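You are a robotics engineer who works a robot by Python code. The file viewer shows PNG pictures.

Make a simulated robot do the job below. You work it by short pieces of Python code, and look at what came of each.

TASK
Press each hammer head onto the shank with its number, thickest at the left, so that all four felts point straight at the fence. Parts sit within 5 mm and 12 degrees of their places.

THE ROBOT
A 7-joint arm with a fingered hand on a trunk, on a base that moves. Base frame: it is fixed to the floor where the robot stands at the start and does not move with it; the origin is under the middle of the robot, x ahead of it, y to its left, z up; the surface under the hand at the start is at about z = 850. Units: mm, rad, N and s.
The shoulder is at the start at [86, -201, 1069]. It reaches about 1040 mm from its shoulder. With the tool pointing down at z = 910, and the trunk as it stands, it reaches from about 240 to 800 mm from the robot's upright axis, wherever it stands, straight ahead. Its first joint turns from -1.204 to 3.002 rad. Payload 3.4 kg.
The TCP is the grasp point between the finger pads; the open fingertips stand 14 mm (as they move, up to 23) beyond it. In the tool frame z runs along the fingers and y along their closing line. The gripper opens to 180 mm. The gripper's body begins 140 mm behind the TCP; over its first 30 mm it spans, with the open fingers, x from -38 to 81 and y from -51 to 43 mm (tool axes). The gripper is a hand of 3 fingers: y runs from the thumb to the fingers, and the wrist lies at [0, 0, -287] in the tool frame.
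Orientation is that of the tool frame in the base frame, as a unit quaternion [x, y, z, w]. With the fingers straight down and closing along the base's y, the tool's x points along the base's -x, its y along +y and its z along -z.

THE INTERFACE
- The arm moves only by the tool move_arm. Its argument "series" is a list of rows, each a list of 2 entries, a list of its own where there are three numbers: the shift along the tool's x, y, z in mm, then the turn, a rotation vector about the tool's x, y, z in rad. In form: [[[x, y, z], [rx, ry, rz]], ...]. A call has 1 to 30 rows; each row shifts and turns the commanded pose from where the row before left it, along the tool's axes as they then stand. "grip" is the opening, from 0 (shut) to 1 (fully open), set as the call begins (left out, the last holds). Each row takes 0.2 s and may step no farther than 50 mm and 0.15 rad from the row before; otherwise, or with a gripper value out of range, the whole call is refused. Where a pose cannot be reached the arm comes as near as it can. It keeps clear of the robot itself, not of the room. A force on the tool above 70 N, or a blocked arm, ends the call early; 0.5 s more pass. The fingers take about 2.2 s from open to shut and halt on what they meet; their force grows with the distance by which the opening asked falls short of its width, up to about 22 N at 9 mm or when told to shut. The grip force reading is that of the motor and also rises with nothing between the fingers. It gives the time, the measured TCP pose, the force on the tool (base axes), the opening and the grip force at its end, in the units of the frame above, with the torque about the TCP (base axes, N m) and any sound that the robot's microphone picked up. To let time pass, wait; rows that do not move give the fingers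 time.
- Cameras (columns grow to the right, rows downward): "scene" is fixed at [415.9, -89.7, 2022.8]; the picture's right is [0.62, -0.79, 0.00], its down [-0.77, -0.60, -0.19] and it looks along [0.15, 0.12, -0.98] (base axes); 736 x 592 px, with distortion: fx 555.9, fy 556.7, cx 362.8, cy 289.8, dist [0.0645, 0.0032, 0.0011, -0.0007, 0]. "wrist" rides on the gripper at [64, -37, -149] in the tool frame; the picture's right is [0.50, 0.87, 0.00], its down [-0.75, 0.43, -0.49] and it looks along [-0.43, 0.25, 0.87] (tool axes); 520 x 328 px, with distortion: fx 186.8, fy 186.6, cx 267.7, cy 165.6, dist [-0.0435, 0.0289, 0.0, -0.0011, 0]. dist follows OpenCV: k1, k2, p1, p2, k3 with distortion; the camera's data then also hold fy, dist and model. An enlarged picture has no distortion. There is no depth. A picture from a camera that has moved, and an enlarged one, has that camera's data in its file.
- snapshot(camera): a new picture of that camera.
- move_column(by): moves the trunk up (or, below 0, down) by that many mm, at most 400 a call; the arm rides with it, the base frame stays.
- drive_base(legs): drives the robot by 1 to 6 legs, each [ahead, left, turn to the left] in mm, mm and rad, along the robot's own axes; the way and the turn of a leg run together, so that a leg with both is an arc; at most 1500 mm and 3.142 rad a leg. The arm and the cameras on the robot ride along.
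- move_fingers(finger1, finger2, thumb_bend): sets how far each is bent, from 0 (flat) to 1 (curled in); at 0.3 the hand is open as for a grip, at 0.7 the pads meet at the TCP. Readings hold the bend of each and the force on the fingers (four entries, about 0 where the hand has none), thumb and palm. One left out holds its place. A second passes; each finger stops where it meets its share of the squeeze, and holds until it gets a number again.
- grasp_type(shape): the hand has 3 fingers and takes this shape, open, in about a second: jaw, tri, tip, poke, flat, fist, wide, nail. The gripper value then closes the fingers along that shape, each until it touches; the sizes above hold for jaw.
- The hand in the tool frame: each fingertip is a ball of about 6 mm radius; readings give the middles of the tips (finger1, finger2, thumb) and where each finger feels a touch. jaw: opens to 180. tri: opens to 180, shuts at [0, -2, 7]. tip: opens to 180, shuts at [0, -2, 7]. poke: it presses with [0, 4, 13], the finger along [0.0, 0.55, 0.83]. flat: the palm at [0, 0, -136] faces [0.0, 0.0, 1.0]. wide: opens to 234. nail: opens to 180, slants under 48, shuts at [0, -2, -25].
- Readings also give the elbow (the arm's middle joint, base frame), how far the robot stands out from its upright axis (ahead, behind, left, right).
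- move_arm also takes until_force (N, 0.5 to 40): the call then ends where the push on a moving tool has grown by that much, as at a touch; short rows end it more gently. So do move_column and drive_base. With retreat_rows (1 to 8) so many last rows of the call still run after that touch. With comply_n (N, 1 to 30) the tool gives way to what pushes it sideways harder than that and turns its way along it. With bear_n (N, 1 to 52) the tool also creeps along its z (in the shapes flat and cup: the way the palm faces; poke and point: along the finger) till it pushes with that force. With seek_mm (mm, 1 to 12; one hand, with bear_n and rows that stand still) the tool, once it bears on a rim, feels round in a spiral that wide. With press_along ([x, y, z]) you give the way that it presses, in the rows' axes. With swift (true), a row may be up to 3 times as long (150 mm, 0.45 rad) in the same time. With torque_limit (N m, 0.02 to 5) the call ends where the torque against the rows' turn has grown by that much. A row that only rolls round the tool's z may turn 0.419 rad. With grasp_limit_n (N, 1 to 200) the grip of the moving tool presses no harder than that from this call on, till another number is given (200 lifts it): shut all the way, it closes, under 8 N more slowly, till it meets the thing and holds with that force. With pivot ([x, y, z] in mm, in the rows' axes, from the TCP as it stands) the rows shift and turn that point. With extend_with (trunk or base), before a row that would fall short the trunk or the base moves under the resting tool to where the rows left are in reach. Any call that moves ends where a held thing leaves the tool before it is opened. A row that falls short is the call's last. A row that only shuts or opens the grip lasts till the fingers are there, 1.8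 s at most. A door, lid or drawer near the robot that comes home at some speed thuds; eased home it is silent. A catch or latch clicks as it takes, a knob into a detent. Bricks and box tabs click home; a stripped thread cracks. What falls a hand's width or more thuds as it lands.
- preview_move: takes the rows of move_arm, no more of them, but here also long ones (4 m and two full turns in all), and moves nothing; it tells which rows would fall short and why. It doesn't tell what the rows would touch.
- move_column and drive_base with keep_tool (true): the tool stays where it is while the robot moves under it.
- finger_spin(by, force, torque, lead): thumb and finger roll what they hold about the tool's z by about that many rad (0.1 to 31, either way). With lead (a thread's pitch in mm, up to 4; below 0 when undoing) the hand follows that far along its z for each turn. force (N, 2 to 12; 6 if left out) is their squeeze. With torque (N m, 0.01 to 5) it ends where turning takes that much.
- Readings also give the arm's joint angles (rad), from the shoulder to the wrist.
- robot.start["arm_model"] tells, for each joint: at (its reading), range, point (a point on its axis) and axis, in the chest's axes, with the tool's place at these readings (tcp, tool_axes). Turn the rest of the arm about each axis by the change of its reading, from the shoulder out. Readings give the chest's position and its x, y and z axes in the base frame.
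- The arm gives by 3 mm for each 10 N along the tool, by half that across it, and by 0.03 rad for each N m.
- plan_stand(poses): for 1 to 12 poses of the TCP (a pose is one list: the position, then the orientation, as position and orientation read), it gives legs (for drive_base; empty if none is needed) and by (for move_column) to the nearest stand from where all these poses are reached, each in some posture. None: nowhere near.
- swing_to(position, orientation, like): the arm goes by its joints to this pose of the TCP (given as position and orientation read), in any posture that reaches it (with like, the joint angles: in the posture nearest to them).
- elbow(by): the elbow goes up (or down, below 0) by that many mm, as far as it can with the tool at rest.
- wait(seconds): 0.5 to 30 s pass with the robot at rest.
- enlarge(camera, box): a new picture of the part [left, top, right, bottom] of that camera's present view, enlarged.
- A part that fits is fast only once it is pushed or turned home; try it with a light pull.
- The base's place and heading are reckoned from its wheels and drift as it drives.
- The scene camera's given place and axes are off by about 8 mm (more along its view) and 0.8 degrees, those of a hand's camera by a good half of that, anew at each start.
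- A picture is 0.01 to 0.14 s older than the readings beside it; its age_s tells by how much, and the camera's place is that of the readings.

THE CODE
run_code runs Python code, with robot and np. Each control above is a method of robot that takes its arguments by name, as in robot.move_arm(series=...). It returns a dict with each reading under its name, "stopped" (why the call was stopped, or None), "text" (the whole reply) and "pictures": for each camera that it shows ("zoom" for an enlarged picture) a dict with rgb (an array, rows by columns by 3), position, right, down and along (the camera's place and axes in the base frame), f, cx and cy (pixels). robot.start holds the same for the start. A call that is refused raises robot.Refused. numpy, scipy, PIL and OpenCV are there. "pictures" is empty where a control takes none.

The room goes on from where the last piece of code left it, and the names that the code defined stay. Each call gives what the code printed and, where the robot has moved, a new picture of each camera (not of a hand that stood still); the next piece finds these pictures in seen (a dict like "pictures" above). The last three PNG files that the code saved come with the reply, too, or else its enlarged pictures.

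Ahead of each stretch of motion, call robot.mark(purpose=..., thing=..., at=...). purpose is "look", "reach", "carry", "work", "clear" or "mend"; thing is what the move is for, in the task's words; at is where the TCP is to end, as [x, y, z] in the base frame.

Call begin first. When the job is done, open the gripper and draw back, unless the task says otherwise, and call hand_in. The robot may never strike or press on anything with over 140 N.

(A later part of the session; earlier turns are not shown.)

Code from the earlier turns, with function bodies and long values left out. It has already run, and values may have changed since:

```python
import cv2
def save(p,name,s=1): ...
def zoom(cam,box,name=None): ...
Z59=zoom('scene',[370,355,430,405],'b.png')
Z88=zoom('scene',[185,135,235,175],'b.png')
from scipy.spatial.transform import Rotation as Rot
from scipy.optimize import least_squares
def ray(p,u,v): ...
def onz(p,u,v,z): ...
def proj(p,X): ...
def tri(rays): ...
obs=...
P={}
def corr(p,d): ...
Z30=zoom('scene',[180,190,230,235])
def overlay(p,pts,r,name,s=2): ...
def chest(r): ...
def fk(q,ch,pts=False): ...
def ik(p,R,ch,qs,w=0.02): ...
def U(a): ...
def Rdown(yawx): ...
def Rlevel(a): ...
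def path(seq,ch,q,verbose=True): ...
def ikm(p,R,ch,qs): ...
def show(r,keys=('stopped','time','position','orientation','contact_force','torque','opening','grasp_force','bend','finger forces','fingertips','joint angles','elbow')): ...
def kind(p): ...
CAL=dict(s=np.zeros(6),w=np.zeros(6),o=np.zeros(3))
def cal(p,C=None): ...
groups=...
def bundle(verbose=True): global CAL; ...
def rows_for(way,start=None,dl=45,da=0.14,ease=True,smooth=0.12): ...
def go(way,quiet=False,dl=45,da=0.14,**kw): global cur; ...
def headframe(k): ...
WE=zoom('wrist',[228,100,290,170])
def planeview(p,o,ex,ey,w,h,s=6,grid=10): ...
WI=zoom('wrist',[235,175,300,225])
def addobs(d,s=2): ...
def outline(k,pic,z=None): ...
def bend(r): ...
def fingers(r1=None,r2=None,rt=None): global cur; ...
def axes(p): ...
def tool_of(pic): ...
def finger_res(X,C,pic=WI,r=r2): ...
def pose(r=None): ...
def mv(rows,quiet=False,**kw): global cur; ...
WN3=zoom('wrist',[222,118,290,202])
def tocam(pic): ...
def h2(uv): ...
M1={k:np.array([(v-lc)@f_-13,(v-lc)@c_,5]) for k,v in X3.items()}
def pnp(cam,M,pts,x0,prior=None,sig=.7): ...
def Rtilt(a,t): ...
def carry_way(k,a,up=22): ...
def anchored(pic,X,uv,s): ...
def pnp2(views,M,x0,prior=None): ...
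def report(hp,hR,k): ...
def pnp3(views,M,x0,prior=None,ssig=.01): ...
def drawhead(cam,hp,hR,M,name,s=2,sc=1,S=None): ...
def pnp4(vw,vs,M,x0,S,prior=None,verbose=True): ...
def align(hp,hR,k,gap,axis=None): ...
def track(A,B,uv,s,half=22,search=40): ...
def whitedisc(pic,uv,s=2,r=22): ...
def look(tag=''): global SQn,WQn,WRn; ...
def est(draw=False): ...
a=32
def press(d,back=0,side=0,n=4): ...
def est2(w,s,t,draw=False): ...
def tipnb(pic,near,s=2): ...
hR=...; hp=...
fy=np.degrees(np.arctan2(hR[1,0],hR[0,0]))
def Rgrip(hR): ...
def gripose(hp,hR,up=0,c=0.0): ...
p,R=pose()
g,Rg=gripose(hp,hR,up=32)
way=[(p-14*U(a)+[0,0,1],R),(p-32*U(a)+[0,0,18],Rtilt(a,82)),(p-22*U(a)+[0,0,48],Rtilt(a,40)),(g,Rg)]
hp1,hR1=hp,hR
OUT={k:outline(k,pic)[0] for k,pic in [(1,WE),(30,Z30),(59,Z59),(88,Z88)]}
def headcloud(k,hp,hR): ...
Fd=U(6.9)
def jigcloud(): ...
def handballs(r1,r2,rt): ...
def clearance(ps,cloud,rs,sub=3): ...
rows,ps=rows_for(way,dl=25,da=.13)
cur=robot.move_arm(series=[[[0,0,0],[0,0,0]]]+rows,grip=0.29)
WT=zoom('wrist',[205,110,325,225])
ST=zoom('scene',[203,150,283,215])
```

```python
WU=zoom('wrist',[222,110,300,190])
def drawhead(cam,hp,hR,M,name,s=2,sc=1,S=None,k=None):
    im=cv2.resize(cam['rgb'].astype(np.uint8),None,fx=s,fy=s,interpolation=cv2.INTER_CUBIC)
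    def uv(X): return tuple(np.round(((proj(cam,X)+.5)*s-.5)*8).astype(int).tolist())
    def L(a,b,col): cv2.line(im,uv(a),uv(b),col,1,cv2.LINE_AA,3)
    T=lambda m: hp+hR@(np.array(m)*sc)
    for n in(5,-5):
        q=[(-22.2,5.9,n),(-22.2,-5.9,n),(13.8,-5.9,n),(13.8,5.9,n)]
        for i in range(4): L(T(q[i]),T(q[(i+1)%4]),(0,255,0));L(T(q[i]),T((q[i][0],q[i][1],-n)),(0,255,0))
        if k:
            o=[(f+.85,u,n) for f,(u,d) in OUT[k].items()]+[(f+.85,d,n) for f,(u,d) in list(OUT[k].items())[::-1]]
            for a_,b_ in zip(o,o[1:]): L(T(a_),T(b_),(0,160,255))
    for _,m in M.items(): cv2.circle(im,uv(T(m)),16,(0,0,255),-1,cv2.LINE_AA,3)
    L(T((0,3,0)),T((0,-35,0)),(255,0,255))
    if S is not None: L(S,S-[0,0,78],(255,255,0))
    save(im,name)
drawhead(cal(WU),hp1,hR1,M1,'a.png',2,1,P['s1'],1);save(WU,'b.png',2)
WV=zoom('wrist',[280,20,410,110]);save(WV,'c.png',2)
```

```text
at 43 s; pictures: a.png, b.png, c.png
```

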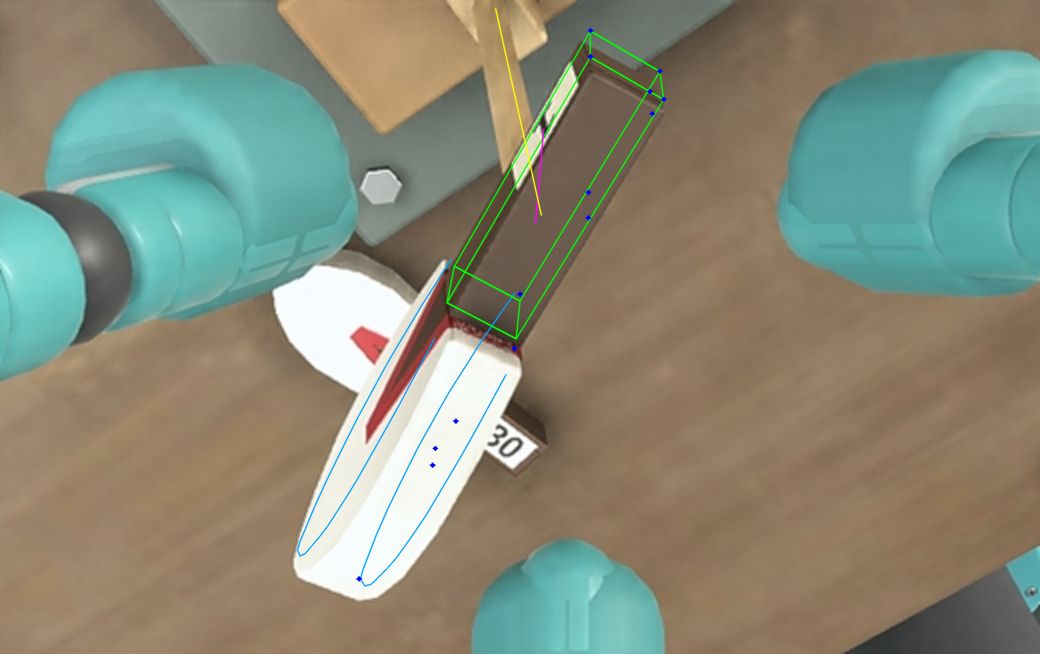

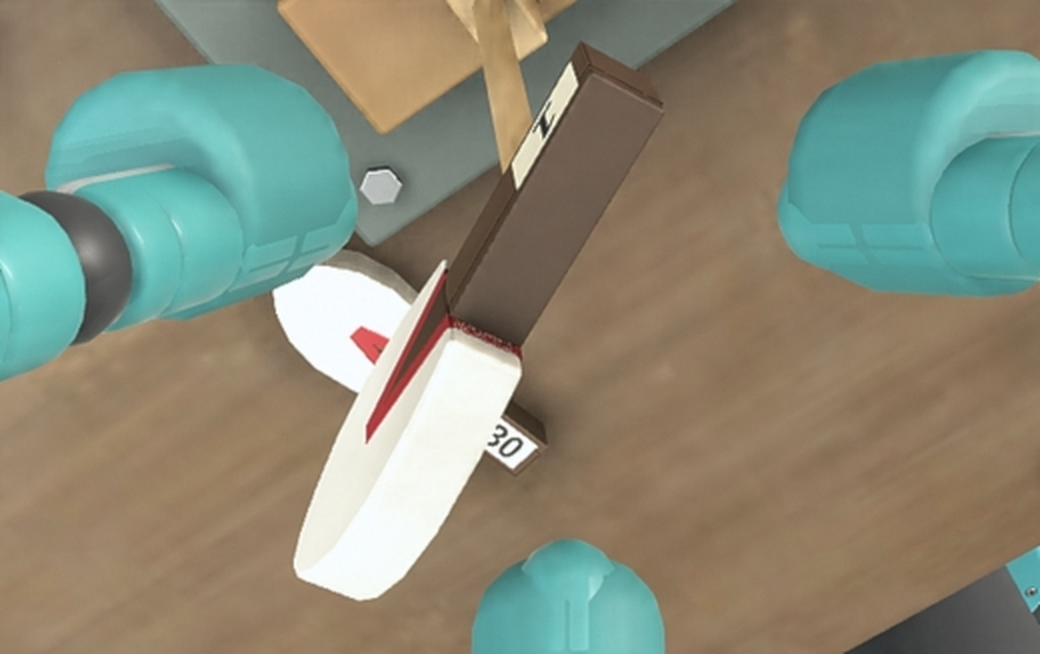

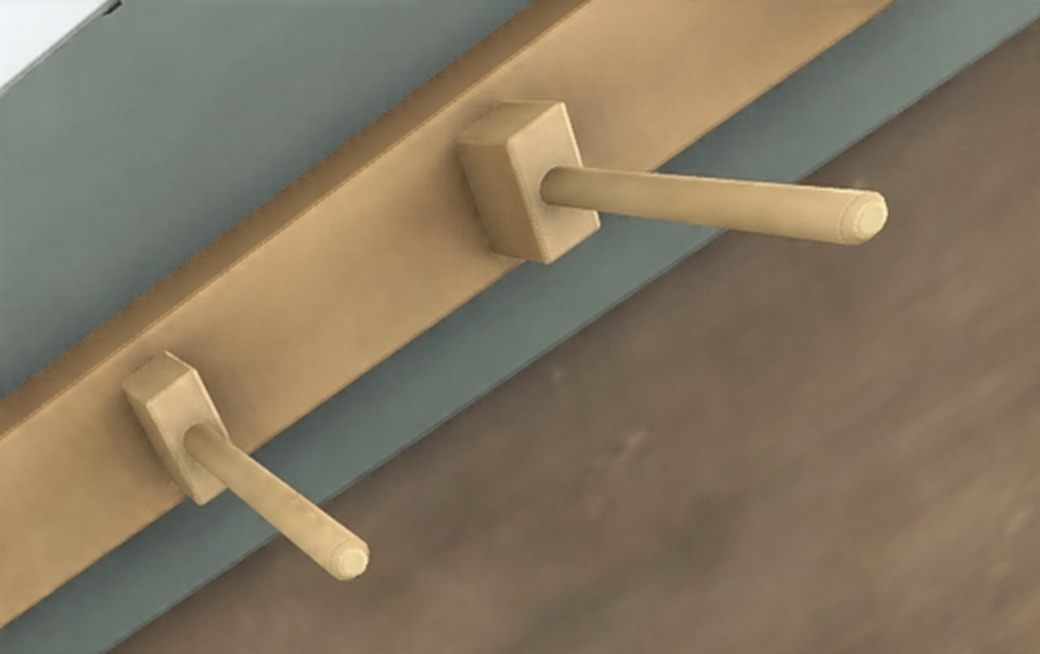

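```python
addobs({'s30':[(WV,350,560)],'s59':[(WV,871,215)],'b30':[(WV,200,441)],'b59':[(WV,554,186)],'boltFL':[(WU,380,187)]})
addobs({'l1':[(WN3,646.5,171)],'v1':[(WN3,439,495.5)]})
def key(p): return tuple(np.round(p['position'],1))
NZ={}
def cal(p,C=None,noise=True):
    C=C or CAL;k=kind(p)
    if k=='s': return corr(p,C['s'])
    q=corr(p,C['w']);nz=C.get('n',NZ).get(key(p)) if noise else None
    if nz is not None:
        q['position']=q['position']+nz[:3];Rn=Rot.from_rotvec(nz[3:]).as_matrix()
        for n in('right','down','along'): q[n]=Rn@q[n]
    if k=='w0':
        Rz=Rot.from_rotvec([0,0,C['o'][2]]).as_matrix()
        q['position']=Rz@q['position']+[C['o'][0],C['o'][1],0]
        for n in('right','down','along'): q[n]=Rz@q[n]
    return q
def tocam(pic,C=None):
    p,R=tool_of(pic);c=cal(pic,C,noise=False);q=dict(c);q['position']=R.T@(c['position']-p)
    for n in('right','down','along'): q[n]=R.T@c[n]
    return q
def finger_res(X,C):
    c=tocam(WI,C);T=np.array([-33.8,19.6,7.1]);uv=proj(c,T);k=((T-c['position'])@c['along'])/c['f']
    return [(uv[0]-514/2)*k/.5,((uv[1]-83/2)*k-6.3)/.8]
def touch_res(X,C):
    c=cal(WN3,C);t=tocam(WN3,C);d=(X['l1']-c['position']);dt=axes(t)@(axes(c).T@d)
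    return [((t['position']+dt)[2]-3.8)/.5]
extra=[finger_res,touch_res]
def bundle(verbose=True):
    global CAL,NZ
    names=list(obs);keys=sorted({key(a[0]) for k in names for a in obs[k] if kind(a[0])!='s'});nk=len(keys)
    for k in names:
        if k not in P: P[k]=tri([ray(cal(a[0]),*a[1:3]) for a in obs[k]])[0]
    x0=np.r_[CAL['s'],CAL['w'],CAL['o'],np.concatenate([NZ.get(k,np.zeros(6)) for k in keys]),np.concatenate([P[k] for k in names])]
    def f(x,det=False):
        N=x[15:15+6*nk].reshape(-1,6)
        C=dict(s=x[:6],w=x[6:12],o=x[12:15],n=dict(zip(keys,N)));X=dict(zip(names,x[15+6*nk:].reshape(-1,3)));res=[];cache={};D={}
        for k in names:
            for a_ in obs[k]:
                p=a_[0]
                if id(p) not in cache: cache[id(p)]=cal(p,C)
                c=cache[id(p)];dep=((X[k]-c['position'])@c['along']);e=(proj(c,X[k])-a_[1:3])/p['f']*dep
                res+=list(e/(0.3 if kind(p)=='s' else 0.1+dep*.0006));D.setdefault(k,[]).append(round(float(np.linalg.norm(e)),1))
        for g_ in groups:
            z=np.array([X[k][2] for k in g_]);res+=list((z-z.mean())/.15)
        for n in (1,30,59,88): res+=list((X[f's{n}']-X[f'b{n}'])[:2]/.3)
        for t in (('s1','s30','s59'),('s30','s59','s88')): res+=list((X[t[0]]+X[t[2]]-2*X[t[1]])[:2]/.3)
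        for e in extra: res+=list(e(X,C))
        res+=list(x[:6]/[6,6,12,.01,.01,.01])+list(x[6:12]/[3,3,5,.006,.006,.006])+list(x[12:15]/[6,8,.006])+list((N/[.8,.8,.8,.0015,.0015,.0015]).ravel())
        return (C,X,D) if det else np.array(res)
    s=least_squares(f,x0,x_scale=np.r_[[1,1,1,.002,.002,.002]*2,1,1,.002,[1,1,1,.002,.002,.002]*nk,np.ones(3*len(names))])
    C,X,D=f(s.x,True);P.update(X);NZ=C.pop('n');CAL=C
    print('cost',s.cost,'n',len(s.fun));print({k:np.round(v*([1,1,1,57.3,57.3,57.3] if len(v)==6 else [1,1,57.3]),2).tolist() for k,v in CAL.items()})
    if verbose:
        for k in keys: print(np.array(k),NZ[k]*[1,1,1,57.3,57.3,57.3])
        for k in names: print(k,P[k],D[k])
old=P['s1'].copy();bundle();hp1=hp1+P['s1']-old
drawhead(cal(WU),hp1,hR1,M1,'a.png',2,1,P['s1'],1)
```

```text
cost 54.487508257150616 n 300
{'s': [0.29, -1.86, 14.04, -0.48, 0.91, 0.33], 'w': [2.61, -1.54, 5.64, -0.39, -0.48, -0.03], 'o': [0.01, 2.9, -0.03]}
[ 417.7 -245.9 1387.5] [ 0.    0.03 -0.26  0.02  0.01 -0.  ]
[ 419.3  112.3 1385.4] [ 0.24  0.54  0.58  0.06 -0.05  0.03]
[ 504.9  199.8 1055.9] [ 0.2   0.06  0.02  0.04 -0.02  0.03]
[ 680.4 -121.8 1088.5] [-0.03 -0.07 -0.34  0.   -0.    0.03]
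[ 680.6 -123.4 1021.3] [-0.22 -0.27  0.49  0.03  0.02  0.01]
[ 681.  -120.4 1013.6] [-0.23 -0.03 -0.23 -0.    0.   -0.  ]
[ 696.7  314.4 1171.9] [ 0.02 -0.28 -0.2  -0.05 -0.07 -0.03]
boltFR [605.11  79.34 865.51] [0.1, 0.0, 0.3, 0.1, 0.1]
boltBR [687.3   88.97 865.52] [0.1, 0.2, 0.1, 0.0]
boltFL [569.9  382.53 865.54] [0.1, 0.3, 0.4, 0.2, 0.2]
boltBL [652.55 392.08 865.48] [0.2, 0.7]
s88 [632.13 130.85 991.7 ] [0.3, 0.5, 0.3]
s59 [624.06 200.17 991.73] [0.1, 0.2, 0.1, 0.2]
s30 [616.03 269.52 991.66] [0.1, 0.6, 0.2, 0.2, 0.2]
b88 [631.82 130.63 912.89] [0.7, 0.3, 0.8]
b59 [623.95 200.29 912.8 ] [0.4, 0.1, 0.4, 0.3]
b30 [615.82 269.44 912.92] [0.6, 0.5, 0.3, 0.1, 0.3]
b1 [607.74 338.64 912.91] [0.6, 0.5, 0.7]
fenceRnear [ 707.26   94.72 1000.52] [0.3, 0.2, 0.3]
fenceRfar [ 725.86   96.89 1000.57] [0.3, 0.3, 0.3]
m88top [ 701.92  139.44 1000.56] [0.1, 0.5, 0.2]
m88bot [701.29 138.6  970.66] [0.1, 0.3, 0.3]
m59top [ 694.06  208.64 1000.48] [0.2, 0.3, 0.4]
m30top [ 685.83  277.9  1000.53] [0.3, 0.4, 0.5]
m1top [ 678.14  346.53 1000.51] [0.3, 0.5, 0.6]
l1 [635.76 -79.27 860.35] [0.3, 0.3, 0.1, 0.0, 0.0]
v1 [625.42 -30.62 860.17] [0.1, 0.3, 0.8, 0.1, 0.1, 0.0]
l59 [ 468.24 -138.21  860.35] [0.3, 0.2, 0.2]
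v59 [ 511.85 -151.2   860.09] [0.3, 0.2, 0.4, 0.0]
s1 [607.95 338.63 991.69] [0.4, 0.3, 0.2, 0.7]
fenceLnear [ 673.    390.61 1000.53] [0.1, 0.2]
fenceLfar [ 691.63  393.35 1000.52] [0.1, 0.2]
l30 [494.55 393.65 860.35] [0.0, 0.1, 0.1]
v30 [539.62 408.   860.12] [0.2, 0.5, 0.0]
l88 [621.08 497.93 860.34] [0.1, 0.2]
v88 [634.72 457.13 860.13] [0.4, 0.9]
at 43 s; pictures: a.png
```

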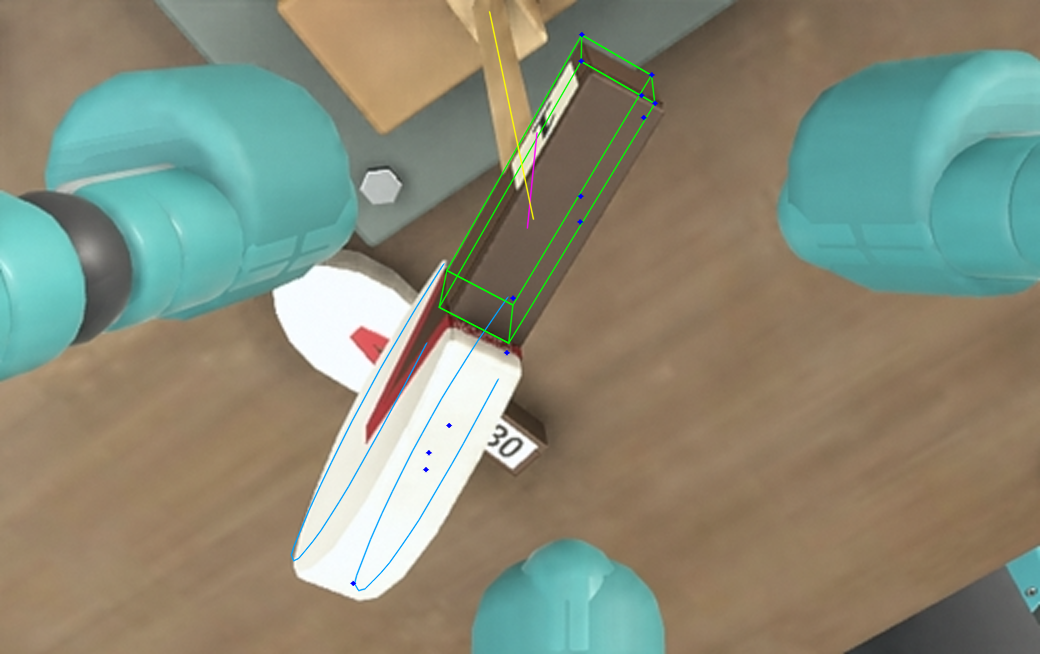

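```python
Fd=U(6.65);Ld=U(96.65);FY=np.degrees(np.arctan2(*(P['s1']-P['s88'])[[1,0]]))-90;print('fence dir',FY,np.degrees(np.arctan2(*(P['fenceLnear']-P['fenceRnear'])[[1,0]]))-90)
def model(k):
    vt={1:37.6,30:34.8,59:33.2,88:30.9}[k];tip={1:61.2,30:57,59:53.8,88:49.5}[k];vw={1:2.4,30:2.0,59:1.6,88:1.2}[k]
    M={}
    for sfx,n in(('',5.),('2',-5.)):
        for nm,(f,c) in dict(lA=(-19.6,4.5),lB=(-19.6,-4.5),lC=(-4.5,-4.5),lD=(-4.5,4.5),eA=(-22,5.9),eB=(-22,-5.9),vA=(vt,vw),vB=(vt,-vw),tip=(tip,0),mA=(13.8,5.9),mB=(13.8,-5.9)).items():
            M[nm+sfx]=np.array([f,c,n*(1.03 if nm[0] in 'lv' else 1)])
    return M
def pnp_on(cam,M,pts,k,x0,s=2,sig=1.5,views=()):
    S=P[f's{k}']
    def f(x):
        R=Rot.from_rotvec(x[3:]).as_matrix()@x0[1]
        r=np.concatenate([((proj(c_,x[:3]+R@M[n])+.5)*s_-.5-v)/sig for c_,pp,s_ in [(cam,pts,s)]+list(views) for n,v in pp.items()])
        return np.r_[r,(x[:3]-3.5*R[:,1]-S)[:2]/.4]
    o=least_squares(f,np.r_[x0[0],0,0,0],loss='soft_l1');R=Rot.from_rotvec(o.x[3:]).as_matrix()@x0[1];hp=o.x[:3];cov=np.linalg.inv(o.jac.T@o.jac)
    yaw=np.degrees(np.arctan2(R[1,0],R[0,0]))
    print('pos',hp,'+-',np.sqrt(np.diag(cov))[:3],'rot+-',np.degrees(np.sqrt(np.diag(cov))[3:]),'rms',np.sqrt(np.mean(o.fun**2)).round(2),'off',(hp-3.5*R[:,1]-S)[:2])
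    print('yaw %.1f lean: to thumb side %.1f, to tail %.1f; depth %.1f'%(yaw,np.degrees(R[:,1]@U(yaw-90)),np.degrees(R[:,1]@U(yaw+180)),(S-hp+5.9*R[:,1])[2]))
    return hp,R
MM=model(1)
hp2,hR2=pnp_on(cal(WU),MM,dict(eA2=(592,72),eA=(663,110),eB2=(583,42),vA2=(367,444),tip2=(296,570),lA2=(578,84),lB2=(571,63),lD2=(517,191),lC2=(511,166)),1,(hp1,hR1))
drawhead(cal(WU),hp2,hR2,MM,'a.png',2,1,P['s1'],1)
cs=cal(ST);drawhead(cs,hp2,hR2,MM,'b.png',1.5,1,P['s1'],1)
```

```text
fence dir 6.638327468767656 6.6048742125806825
pos [607.98 338.73 993.78] +- [0.36 0.14 0.84] rot+- [0.77 0.95 0.24] rms 0.97 off [-0.25  0.13]
yaw 122.7 lean: to thumb side 3.5, to tail 3.0; depth 3.8
at 43 s; pictures: a.png, b.png
```

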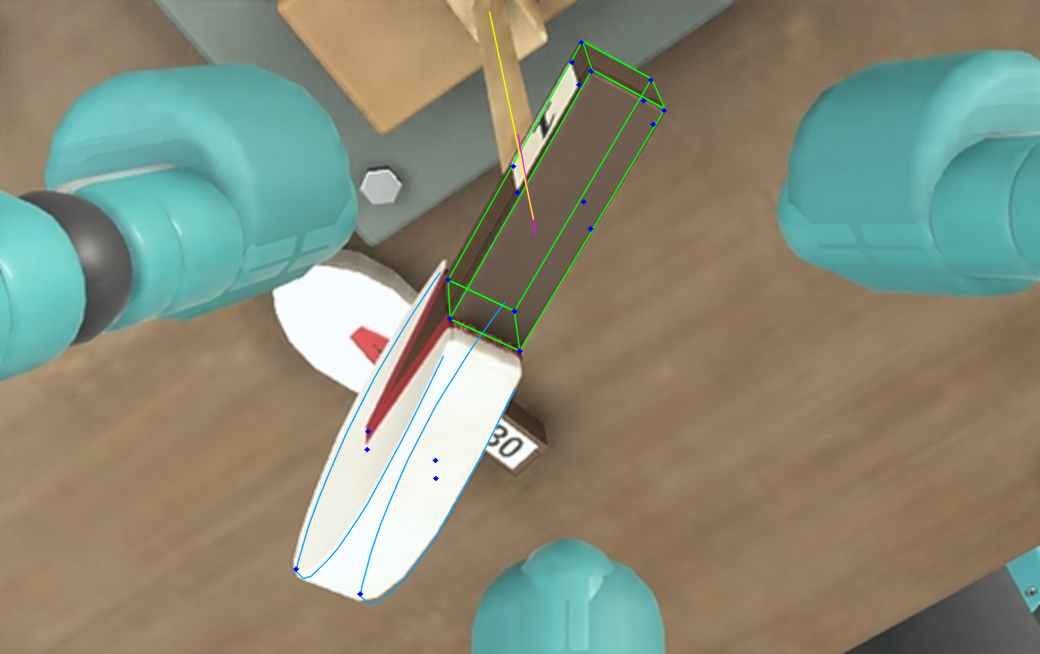

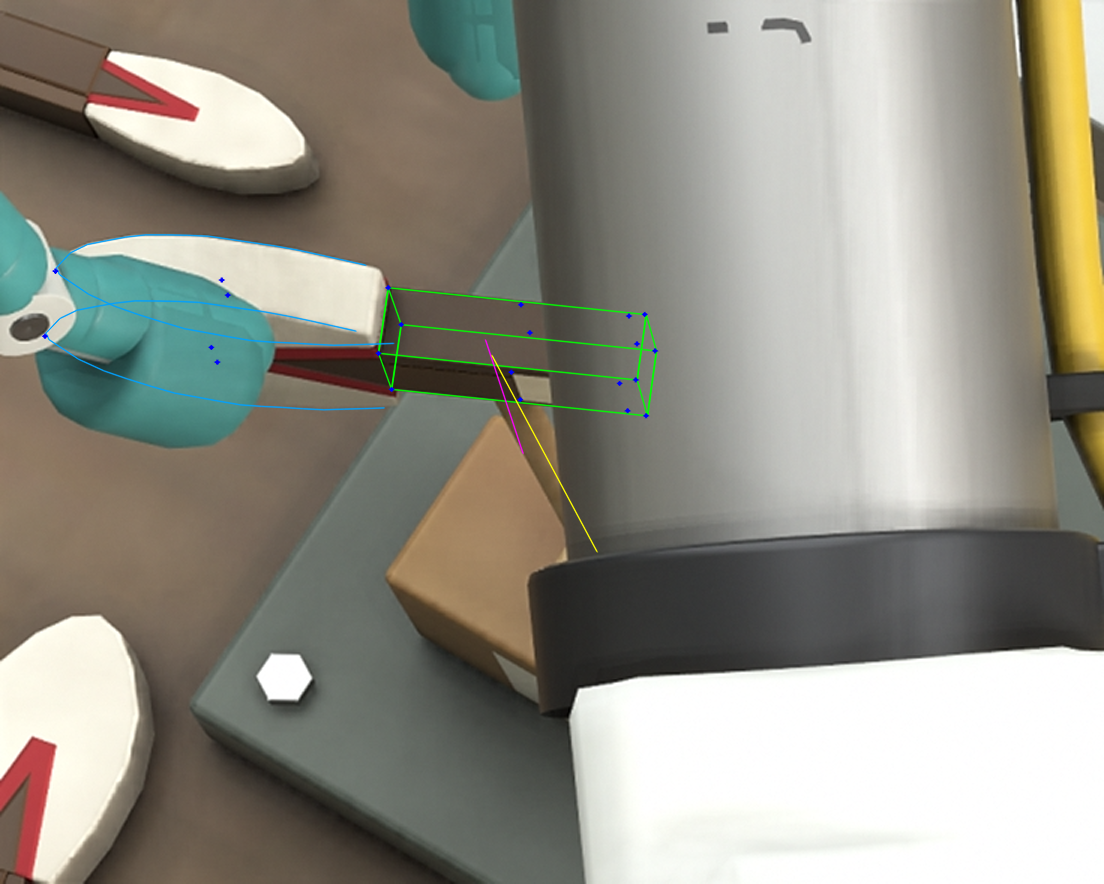

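```python
w=gripose(hp2,hR2,up=0)
rows,ps=rows_for([gripose(hp2,hR2,up=15),w],dl=12,da=.06);print(clearance(ps,headcloud(1,hp2,hR2),(32,32,32)))
go([gripose(hp2,hR2,up=15),w],dl=12,da=.06)
WU=zoom('wrist',[215,110,305,200]);drawhead(cal(WU),hp2,hR2,MM,'a.png',2,1,P['s1'],1)
p,R=pose();print('hole in tool',R.T@(hp2-p))
```

```text
[9, 6, 6]
stopped None; time 44.2; position [609.3, 336.0, 1001.3]; orientation [0.878, -0.477, -0.035, 0.017]; contact_force [0.5, -0.7, -0.9]; torque [0.01, 0.02, -0.01]; opening 52.9; grasp_force 0.1; bend [0.58, 0.58, 0.58]; finger forces [0.0, 0.0, 0.1, 0.1, 0.0, 0.1]; fingertips [[28.1, 16.0, 6.7], [-27.7, 16.1, 6.9], [-0.4, -33.3, 7.1]]; joint angles [1.55, 0.312, -1.246, 1.15, -1.703, 1.866, 0.244]; elbow [410.2, 65.3, 1204.6]; 
rows 3 err [ 2.9  -0.89  0.52] [-0.36 -0.27  0.19]
hole in tool [-2.35 -1.29  8.24]
at 44 s; pictures: scene, wrist, a.png
```

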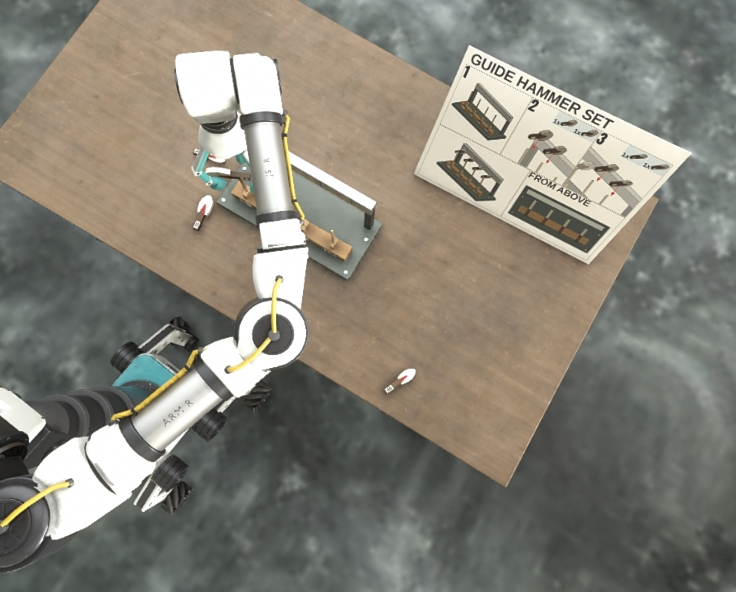

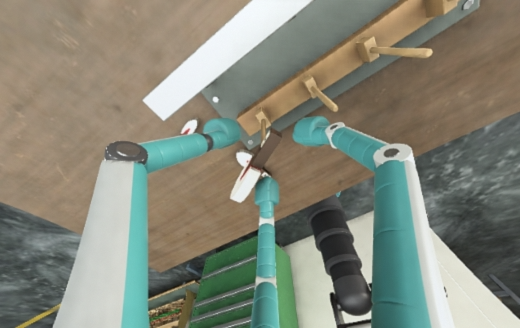

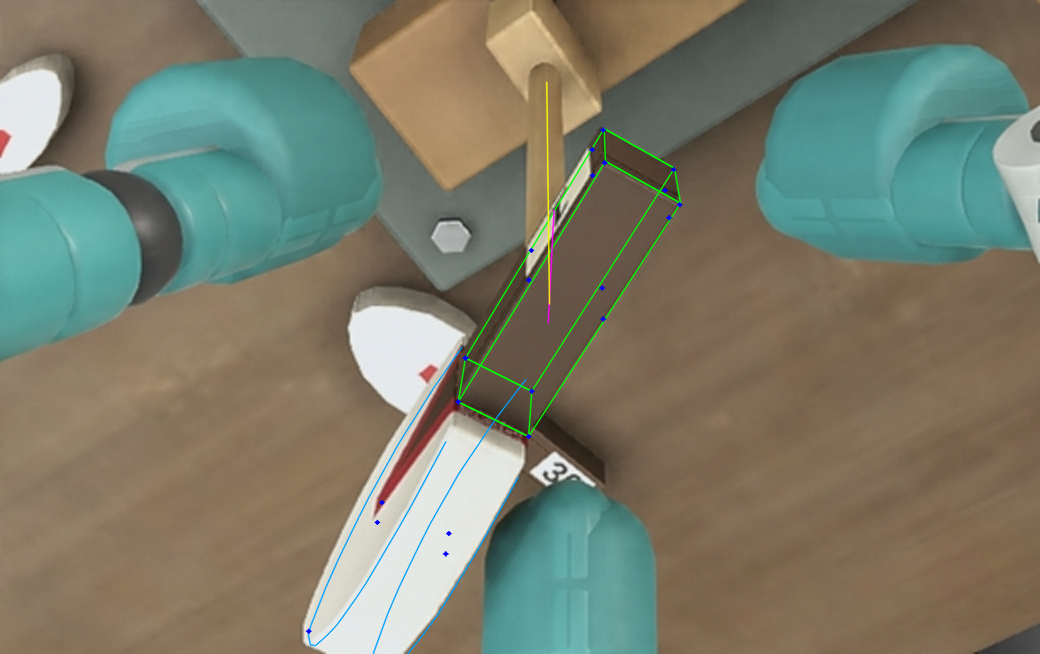

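```python
mv([(-1.3,1.0,.4),(-1.05,.9,.3),(0,0,0)],grip=0.15)
WU=zoom('wrist',[215,110,305,200]);drawhead(cal(WU),hp2,hR2,MM,'a.png',2,1,P['s1'],1)
p,R=pose();print('hole in tool',R.T@(hp2-p))
```

```text
stopped None; time 45.4; position [604.8, 338.3, 1001.8]; orientation [0.878, -0.477, -0.036, 0.015]; contact_force [-0.3, 0.0, 0.5]; torque [0.02, 0.03, -0.02]; opening 25.5; grasp_force 0.2; bend [0.64, 0.64, 0.64]; finger forces [0.0, 0.1, 0.1, 0.0, 0.0, 0.0]; fingertips [[16.8, 10.0, 8.1], [-16.7, 10.0, 7.9], [0.0, -19.7, 6.6]]; joint angles [1.593, 0.326, -1.319, 1.168, -1.635, 1.829, 0.262]; elbow [413.0, 60.5, 1218.3]; 
pic pose [ 604.82  337.36 1000.56]
hole in tool [ 0.86 -3.79  6.54]
at 45 s; pictures: scene, wrist, a.png
```

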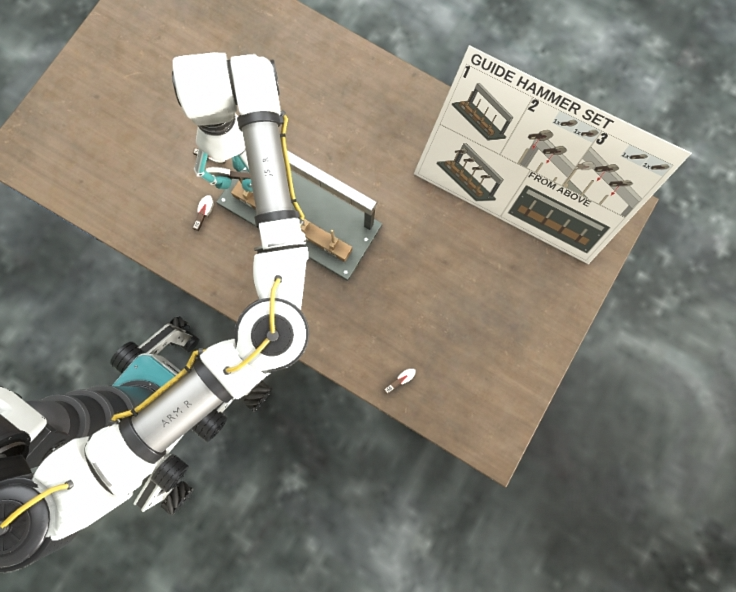

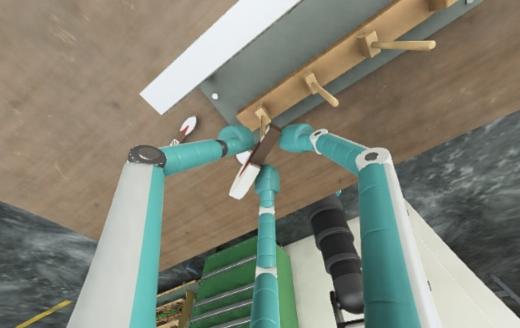

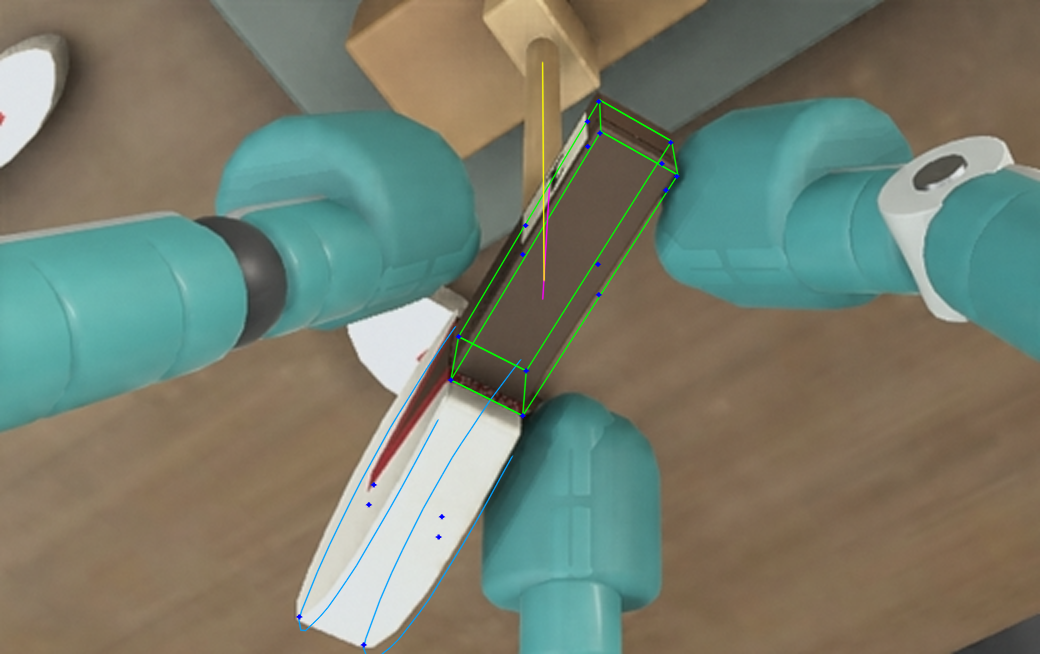

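```python
robot.mark(purpose='work',thing='hammer head 1',at=(P['s1']+[0,0,4.5]).tolist())
mv([(0,0,0)],grip=0.0);print(cur['text'])
WU=zoom('wrist',[215,110,305,205]);drawhead(cal(WU),hp2,hR2,MM,'a.png',2,1,P['s1'],1);save(WU,'b.png',2)
```

```text
stopped None; time 47.4; position [604.7, 338.1, 1001.4]; orientation [0.878, -0.477, -0.034, 0.016]; contact_force [1.3, 0.0, -2.4]; torque [0.01, -0.01, 0.01]; opening 9.9; grasp_force 22.6; bend [0.71, 0.71, 0.66]; finger forces [21.9, 21.6, 0.1, 0.1, 23.9, 0.0]; fingertips [[1.7, 3.8, 5.7], [-2.0, 4.0, 6.3], [0.0, -13.7, 6.7]]; joint angles [1.593, 0.328, -1.319, 1.171, -1.635, 1.831, 0.265]; elbow [413.4, 59.7, 1217.4]; 
pic pose [ 604.71  337.23 1000.1 ]
time: 47.4
position: [604.7, 338.1, 1001.4]
orientation: [0.878, -0.477, -0.034, 0.016]
contact_force: [1.3, 0.0, -2.4]
mean force: [0.27, 0.01, -0.3]
torque: [0.01, -0.01, 0.01]
opening: 9.9
grasp_force: 22.6
shape: jaw
bend: [0.71, 0.71, 0.66]
finger forces: [21.9, 21.6, 0.1, 0.1, 23.9, 0.0]
fingertips: [[1.7, 3.8, 5.7], [-2.0, 4.0, 6.3], [0.0, -13.7, 6.7]]
touch: [[1.4, 2.5, 6.0], [-2.2, 2.6, 5.5], [0.5, -10.6, 5.4]]
joint angles: [1.593, 0.328, -1.319, 1.171, -1.635, 1.831, 0.265]
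elbow: [413.4, 59.7, 1217.4]
joints allow a turn about the tool's z of: [2.793, -3.142]
trunk travel left (down, up): [-328.0, 214.0]
robot x, y, heading: [-0.2, 356.8, 0.001]
stands out: [726.0, 260.0, 259.0, 381.0]
chest position: [23.4, 353.3, 1220.8]
chest axes: [[0.9984, 0.0007, -0.056], [-0.0005, 1.0, 0.0029], [0.056, -0.0028, 0.9984]]
at 47 s; pictures: scene, wrist, a.png, b.png
```

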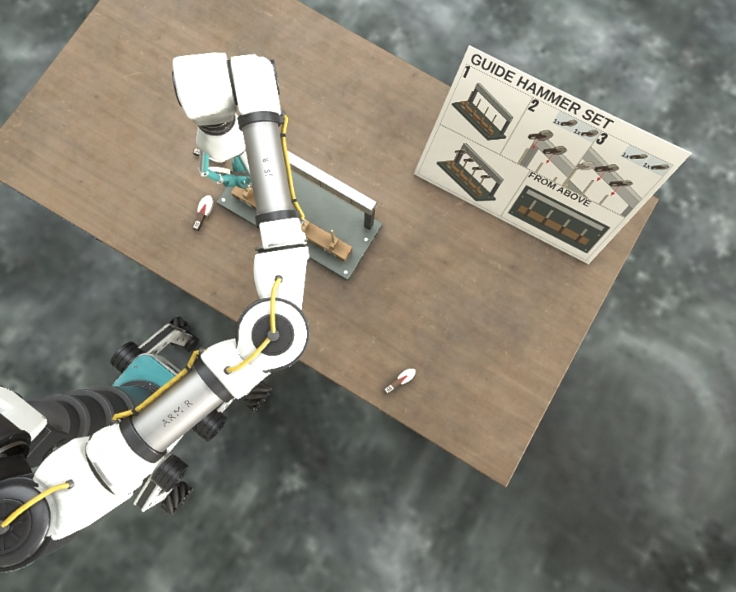

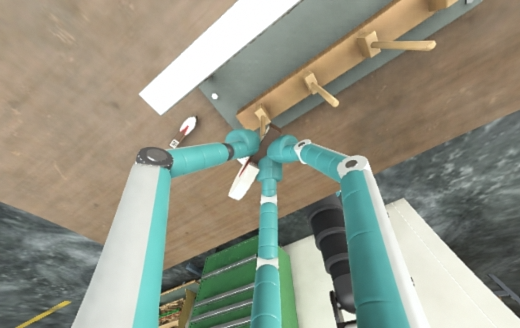

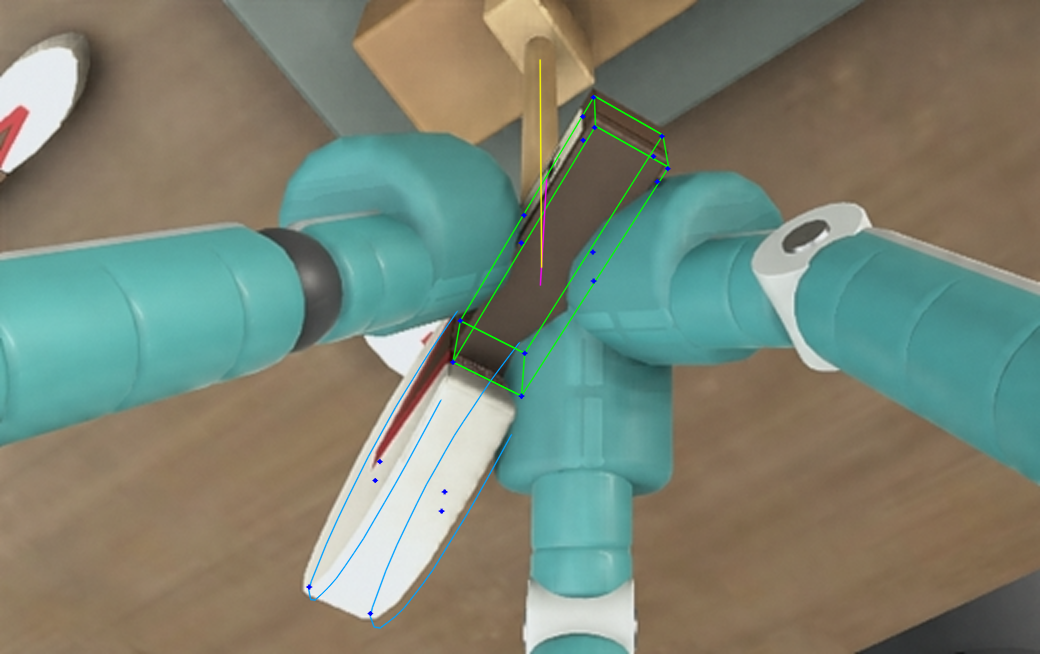

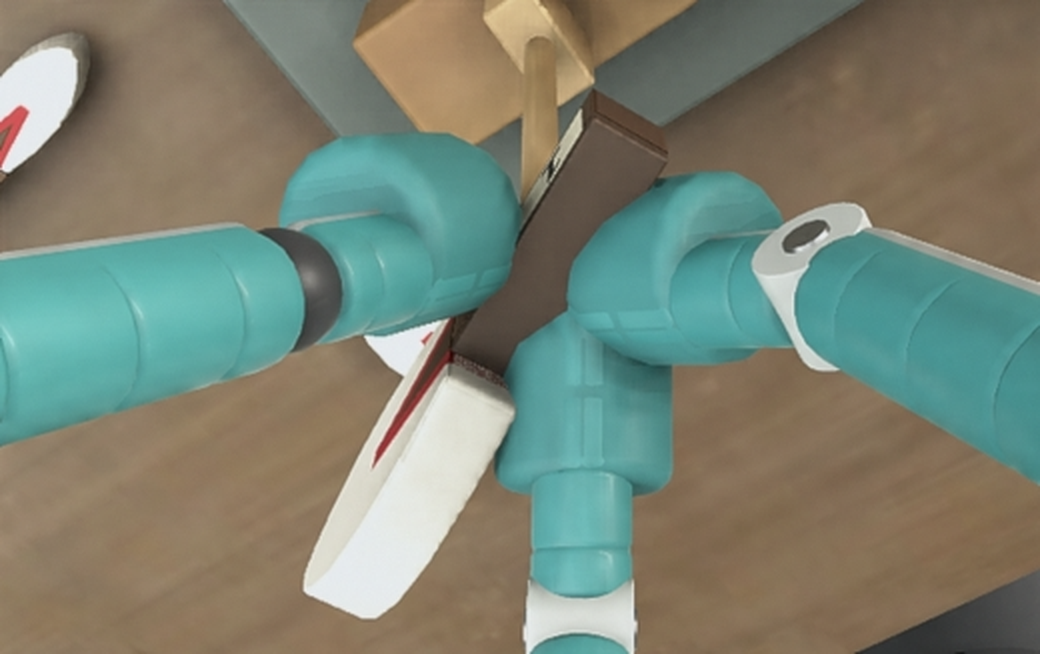

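```python
p,R=pose()
hp3,hR3=pnp_on(cal(WU),MM,dict(eA2=(595,116),eA=(667,158),eB2=(593,89),eB=(661,128),vA2=(373,470),tip2=(305,583),lB2=(582,108)),1,(hp2,hR2))
print('hole in tool',R.T@(hp3-p))
rv=R.T@np.cross(hR3[:,1],[0,0,1]);print(np.degrees(rv))
piv=R.T@(P['s1']-[0,0,2]-p);dn=R.T@[0,0,-1.]
mv([np.r_[dn*.8,rv/3]]*3+[(0,0,0)]*2,pivot=piv.tolist());print(cur['mean force'])
WU=zoom('wrist',[215,110,305,205]);save(WU,'b.png',2)
```

```text
pos [608.34 338.58 992.07] +- [0.27 0.14 0.68] rot+- [0.61 0.77 0.21] rms 0.5 off [0.05 0.06]
yaw 122.2 lean: to thumb side 3.9, to tail 4.5; depth 5.5
hole in tool [ 1.18 -4.27  7.73]
[3.81 4.54 0.12]
stopped None; time 48.5; position [602.7, 338.0, 1000.7]; orientation [0.878, -0.478, 0.013, 0.002]; contact_force [2.3, -0.4, 1.1]; torque [-0.01, -0.02, -0.03]; opening 10.5; grasp_force 22.2; bend [0.71, 0.71, 0.66]; finger forces [21.9, 21.2, 0.0, 0.1, 26.1, 0.0]; fingertips [[2.2, 2.9, 5.9], [-1.9, 3.0, 5.5], [-0.1, -14.0, 6.2]]; joint angles [1.599, 0.361, -1.33, 1.293, -1.689, 1.789, 0.34]; elbow [408.0, 48.0, 1217.7]; 
pic pose [602.29 336.86 999.91]
[1.98, -0.62, -0.31]
at 49 s; pictures: scene, wrist, b.png
```

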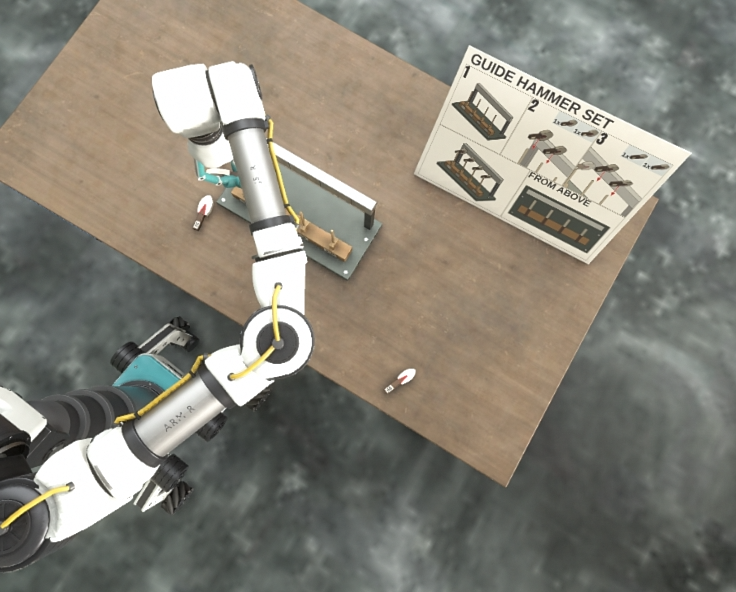

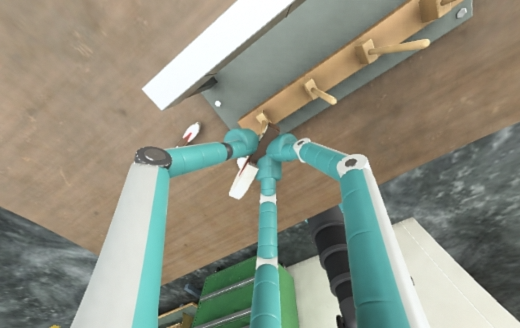

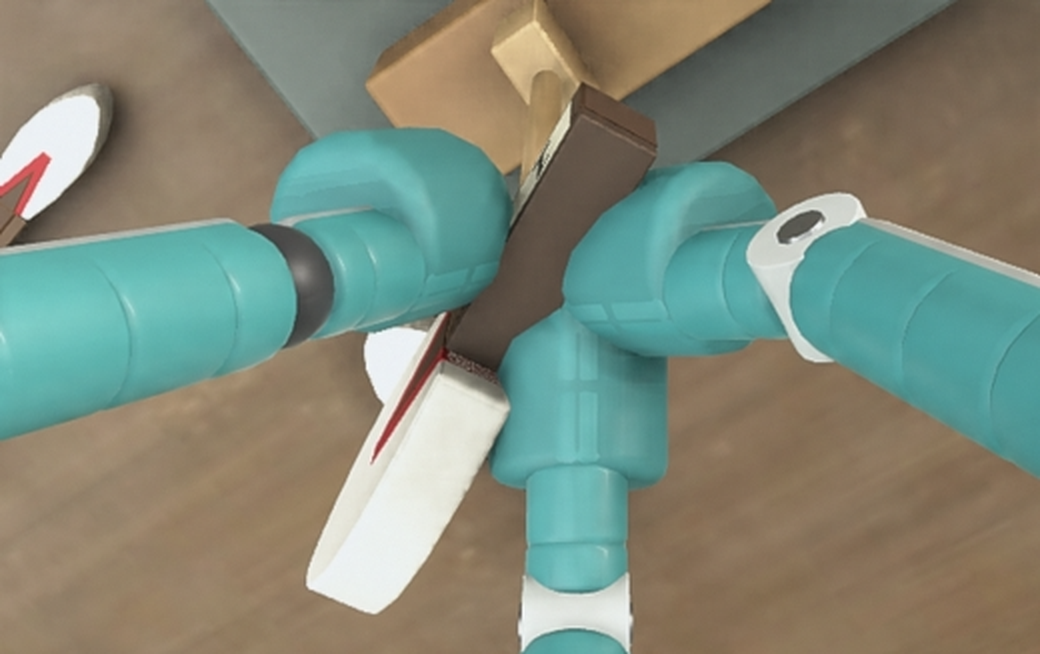

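```python
def turn_rows(k,dyaw,hole_tool,down=0,da=.13,fix=True):
    """poses that turn the tool about the shank by dyaw degrees, ending upright with hole_tool on the shank's axis"""
    p,R=pose();S=P[f's{k}'];y0=np.degrees(np.arctan2(R[1,0],R[0,0]));n=int(np.ceil(abs(np.radians(dyaw))/da))+1
    w=np.ones(n);w[0]=.5;w[-1]=.5;ts=np.cumsum(w)/w.sum();rows=[];a_,b_=p,R
    e0=(p+R@hole_tool-S);z0=e0[2];e0[2]=0;tilt=Rot.from_matrix(Rdown(y0).T@R).as_rotvec()
    for t in ts:
        u=max(0,1-t*3) if fix else 1
        R2=Rdown(y0+dyaw*t)@Rot.from_rotvec(tilt*u).as_matrix();p2=S+e0*u+[0,0,z0-down*t]-R2@hole_tool
        rows.append([(b_.T@(p2-a_)).tolist(),Rot.from_matrix(b_.T@R2).as_rotvec().tolist()]);a_,b_=p2,R2
    return rows
hp4,hR4=pnp_on(cal(WU),MM,dict(eA2=(581,109),eA=(656,153),eB2=(581,82),eB=(655,121),vA2=(372,465),tip2=(307,580),lB2=(570,102)),1,(hp3,hR3))
rows=turn_rows(1,-40,np.array([1.3,-4.5,7.5]),down=1)
cur=robot.move_arm(series=rows+[[[0,0,0],[0,0,0]]]*2,torque_limit=.2);show(cur);print(cur.get('mean force'),pose()[0])
WU=zoom('wrist',[215,110,305,205]);save(WU,'b.png',2)
```

```text
pos [607.94 338.52 992.94] +- [0.27 0.19 1.  ] rot+- [0.82 1.02 0.21] rms 1.22 off [-0.02 -0.15]
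yaw 123.7 lean: to thumb side 0.5, to tail -0.5; depth 4.7
stopped None; time 50.5; position [601.8, 343.6, 1000.3]; orientation [-0.661, 0.75, -0.004, -0.003]; contact_force [-0.4, 1.0, 2.8]; torque [-0.02, -0.01, 0.01]; opening 11.5; grasp_force 21.5; bend [0.71, 0.71, 0.65]; finger forces [21.4, 21.5, 0.1, 0.0, 26.9, 0.0]; fingertips [[1.3, 1.7, 6.1], [-1.9, 2.4, 4.6], [-0.4, -15.1, 5.8]]; joint angles [1.587, 0.344, -1.311, 1.264, -1.691, 1.805, 1.025]; elbow [412.3, 55.8, 1214.5]; 
[-0.13, 0.18, 3.55] [602.58 342.37 999.13]
at 51 s; pictures: scene, wrist, b.png
```

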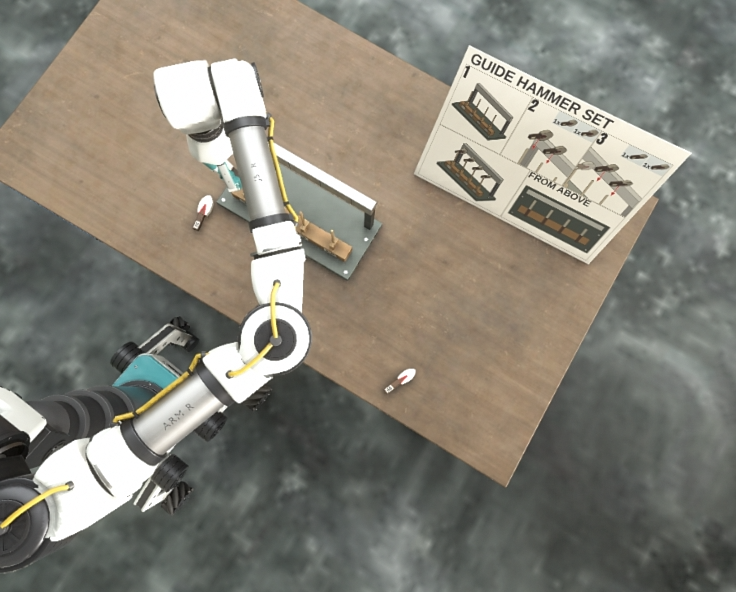

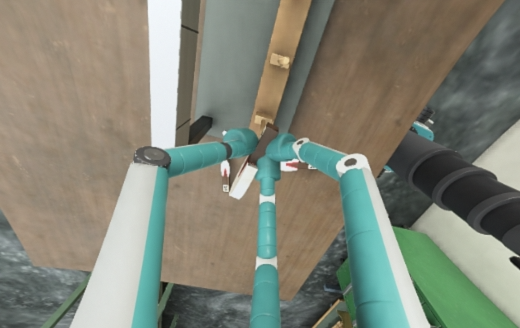

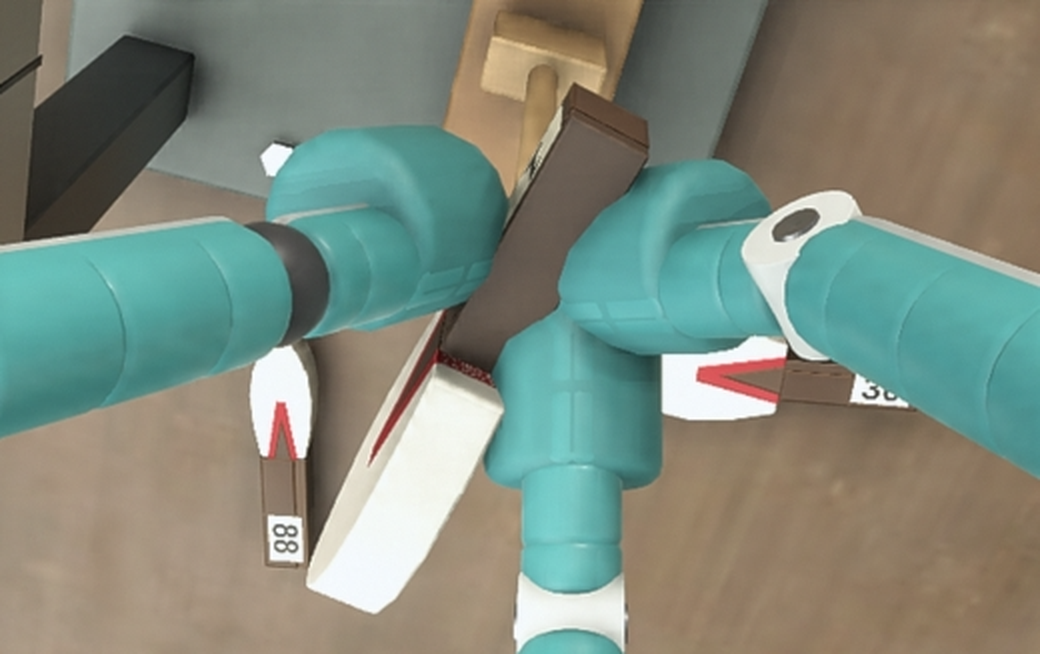

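```python
p,R=pose()
hp4,hR4=pnp_on(cal(WU),MM,dict(eA2=(571,108),eA=(647,152),eB2=(573,84),eB=(647,122),vA2=(369,466),tip2=(307,580),lB2=(562,103)),1,(hp4,Rot.from_rotvec([0,0,np.radians(-40)]).as_matrix()@hR4))
ht=R.T@(hp4-p);print(ht)
yw=np.degrees(np.arctan2(hR4[1,0],hR4[0,0]))
rows=turn_rows(1,FY-yw,np.array([1.2,-5.5,7]),down=0)
cur=robot.move_arm(series=rows+[[[0,0,0],[0,0,0]]]*2,torque_limit=.2);show(cur);print(cur.get('mean force'),pose()[0])
WU=zoom('wrist',[215,110,305,215]);save(WU,'b.png',2)
ST=zoom('scene',[215,125,295,205]);save(ST,'c.png',1.5)
```

```text
pos [608.62 340.3  992.71] +- [0.18 0.44 1.3 ] rot+- [0.78 1.24 0.21] rms 1.65 off [0.51 1.66]
yaw 84.4 lean: to thumb side 2.7, to tail -0.5; depth 4.9
[ 1.22 -6.24  6.45]
stopped None; time 53.7; position [609.3, 346.4, 1000.5]; orientation [-0.044, 0.999, 0.004, 0.0]; contact_force [1.2, 5.4, 1.5]; torque [0.06, 0.0, 0.04]; opening 12.1; grasp_force 22.2; bend [0.71, 0.71, 0.65]; finger forces [23.1, 22.8, 0.0, 0.0, 26.8, 0.1]; fingertips [[0.3, 2.8, 6.3], [-2.7, 2.7, 5.6], [-0.4, -15.1, 5.8]]; joint angles [1.562, 0.337, -1.264, 1.241, -1.721, 1.813, 2.363]; elbow [409.6, 59.1, 1208.1]; 
[0.91, 5.58, 1.99] [609.44 345.71 999.95]
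at 54 s; pictures: scene, wrist, b.png, c.png
```

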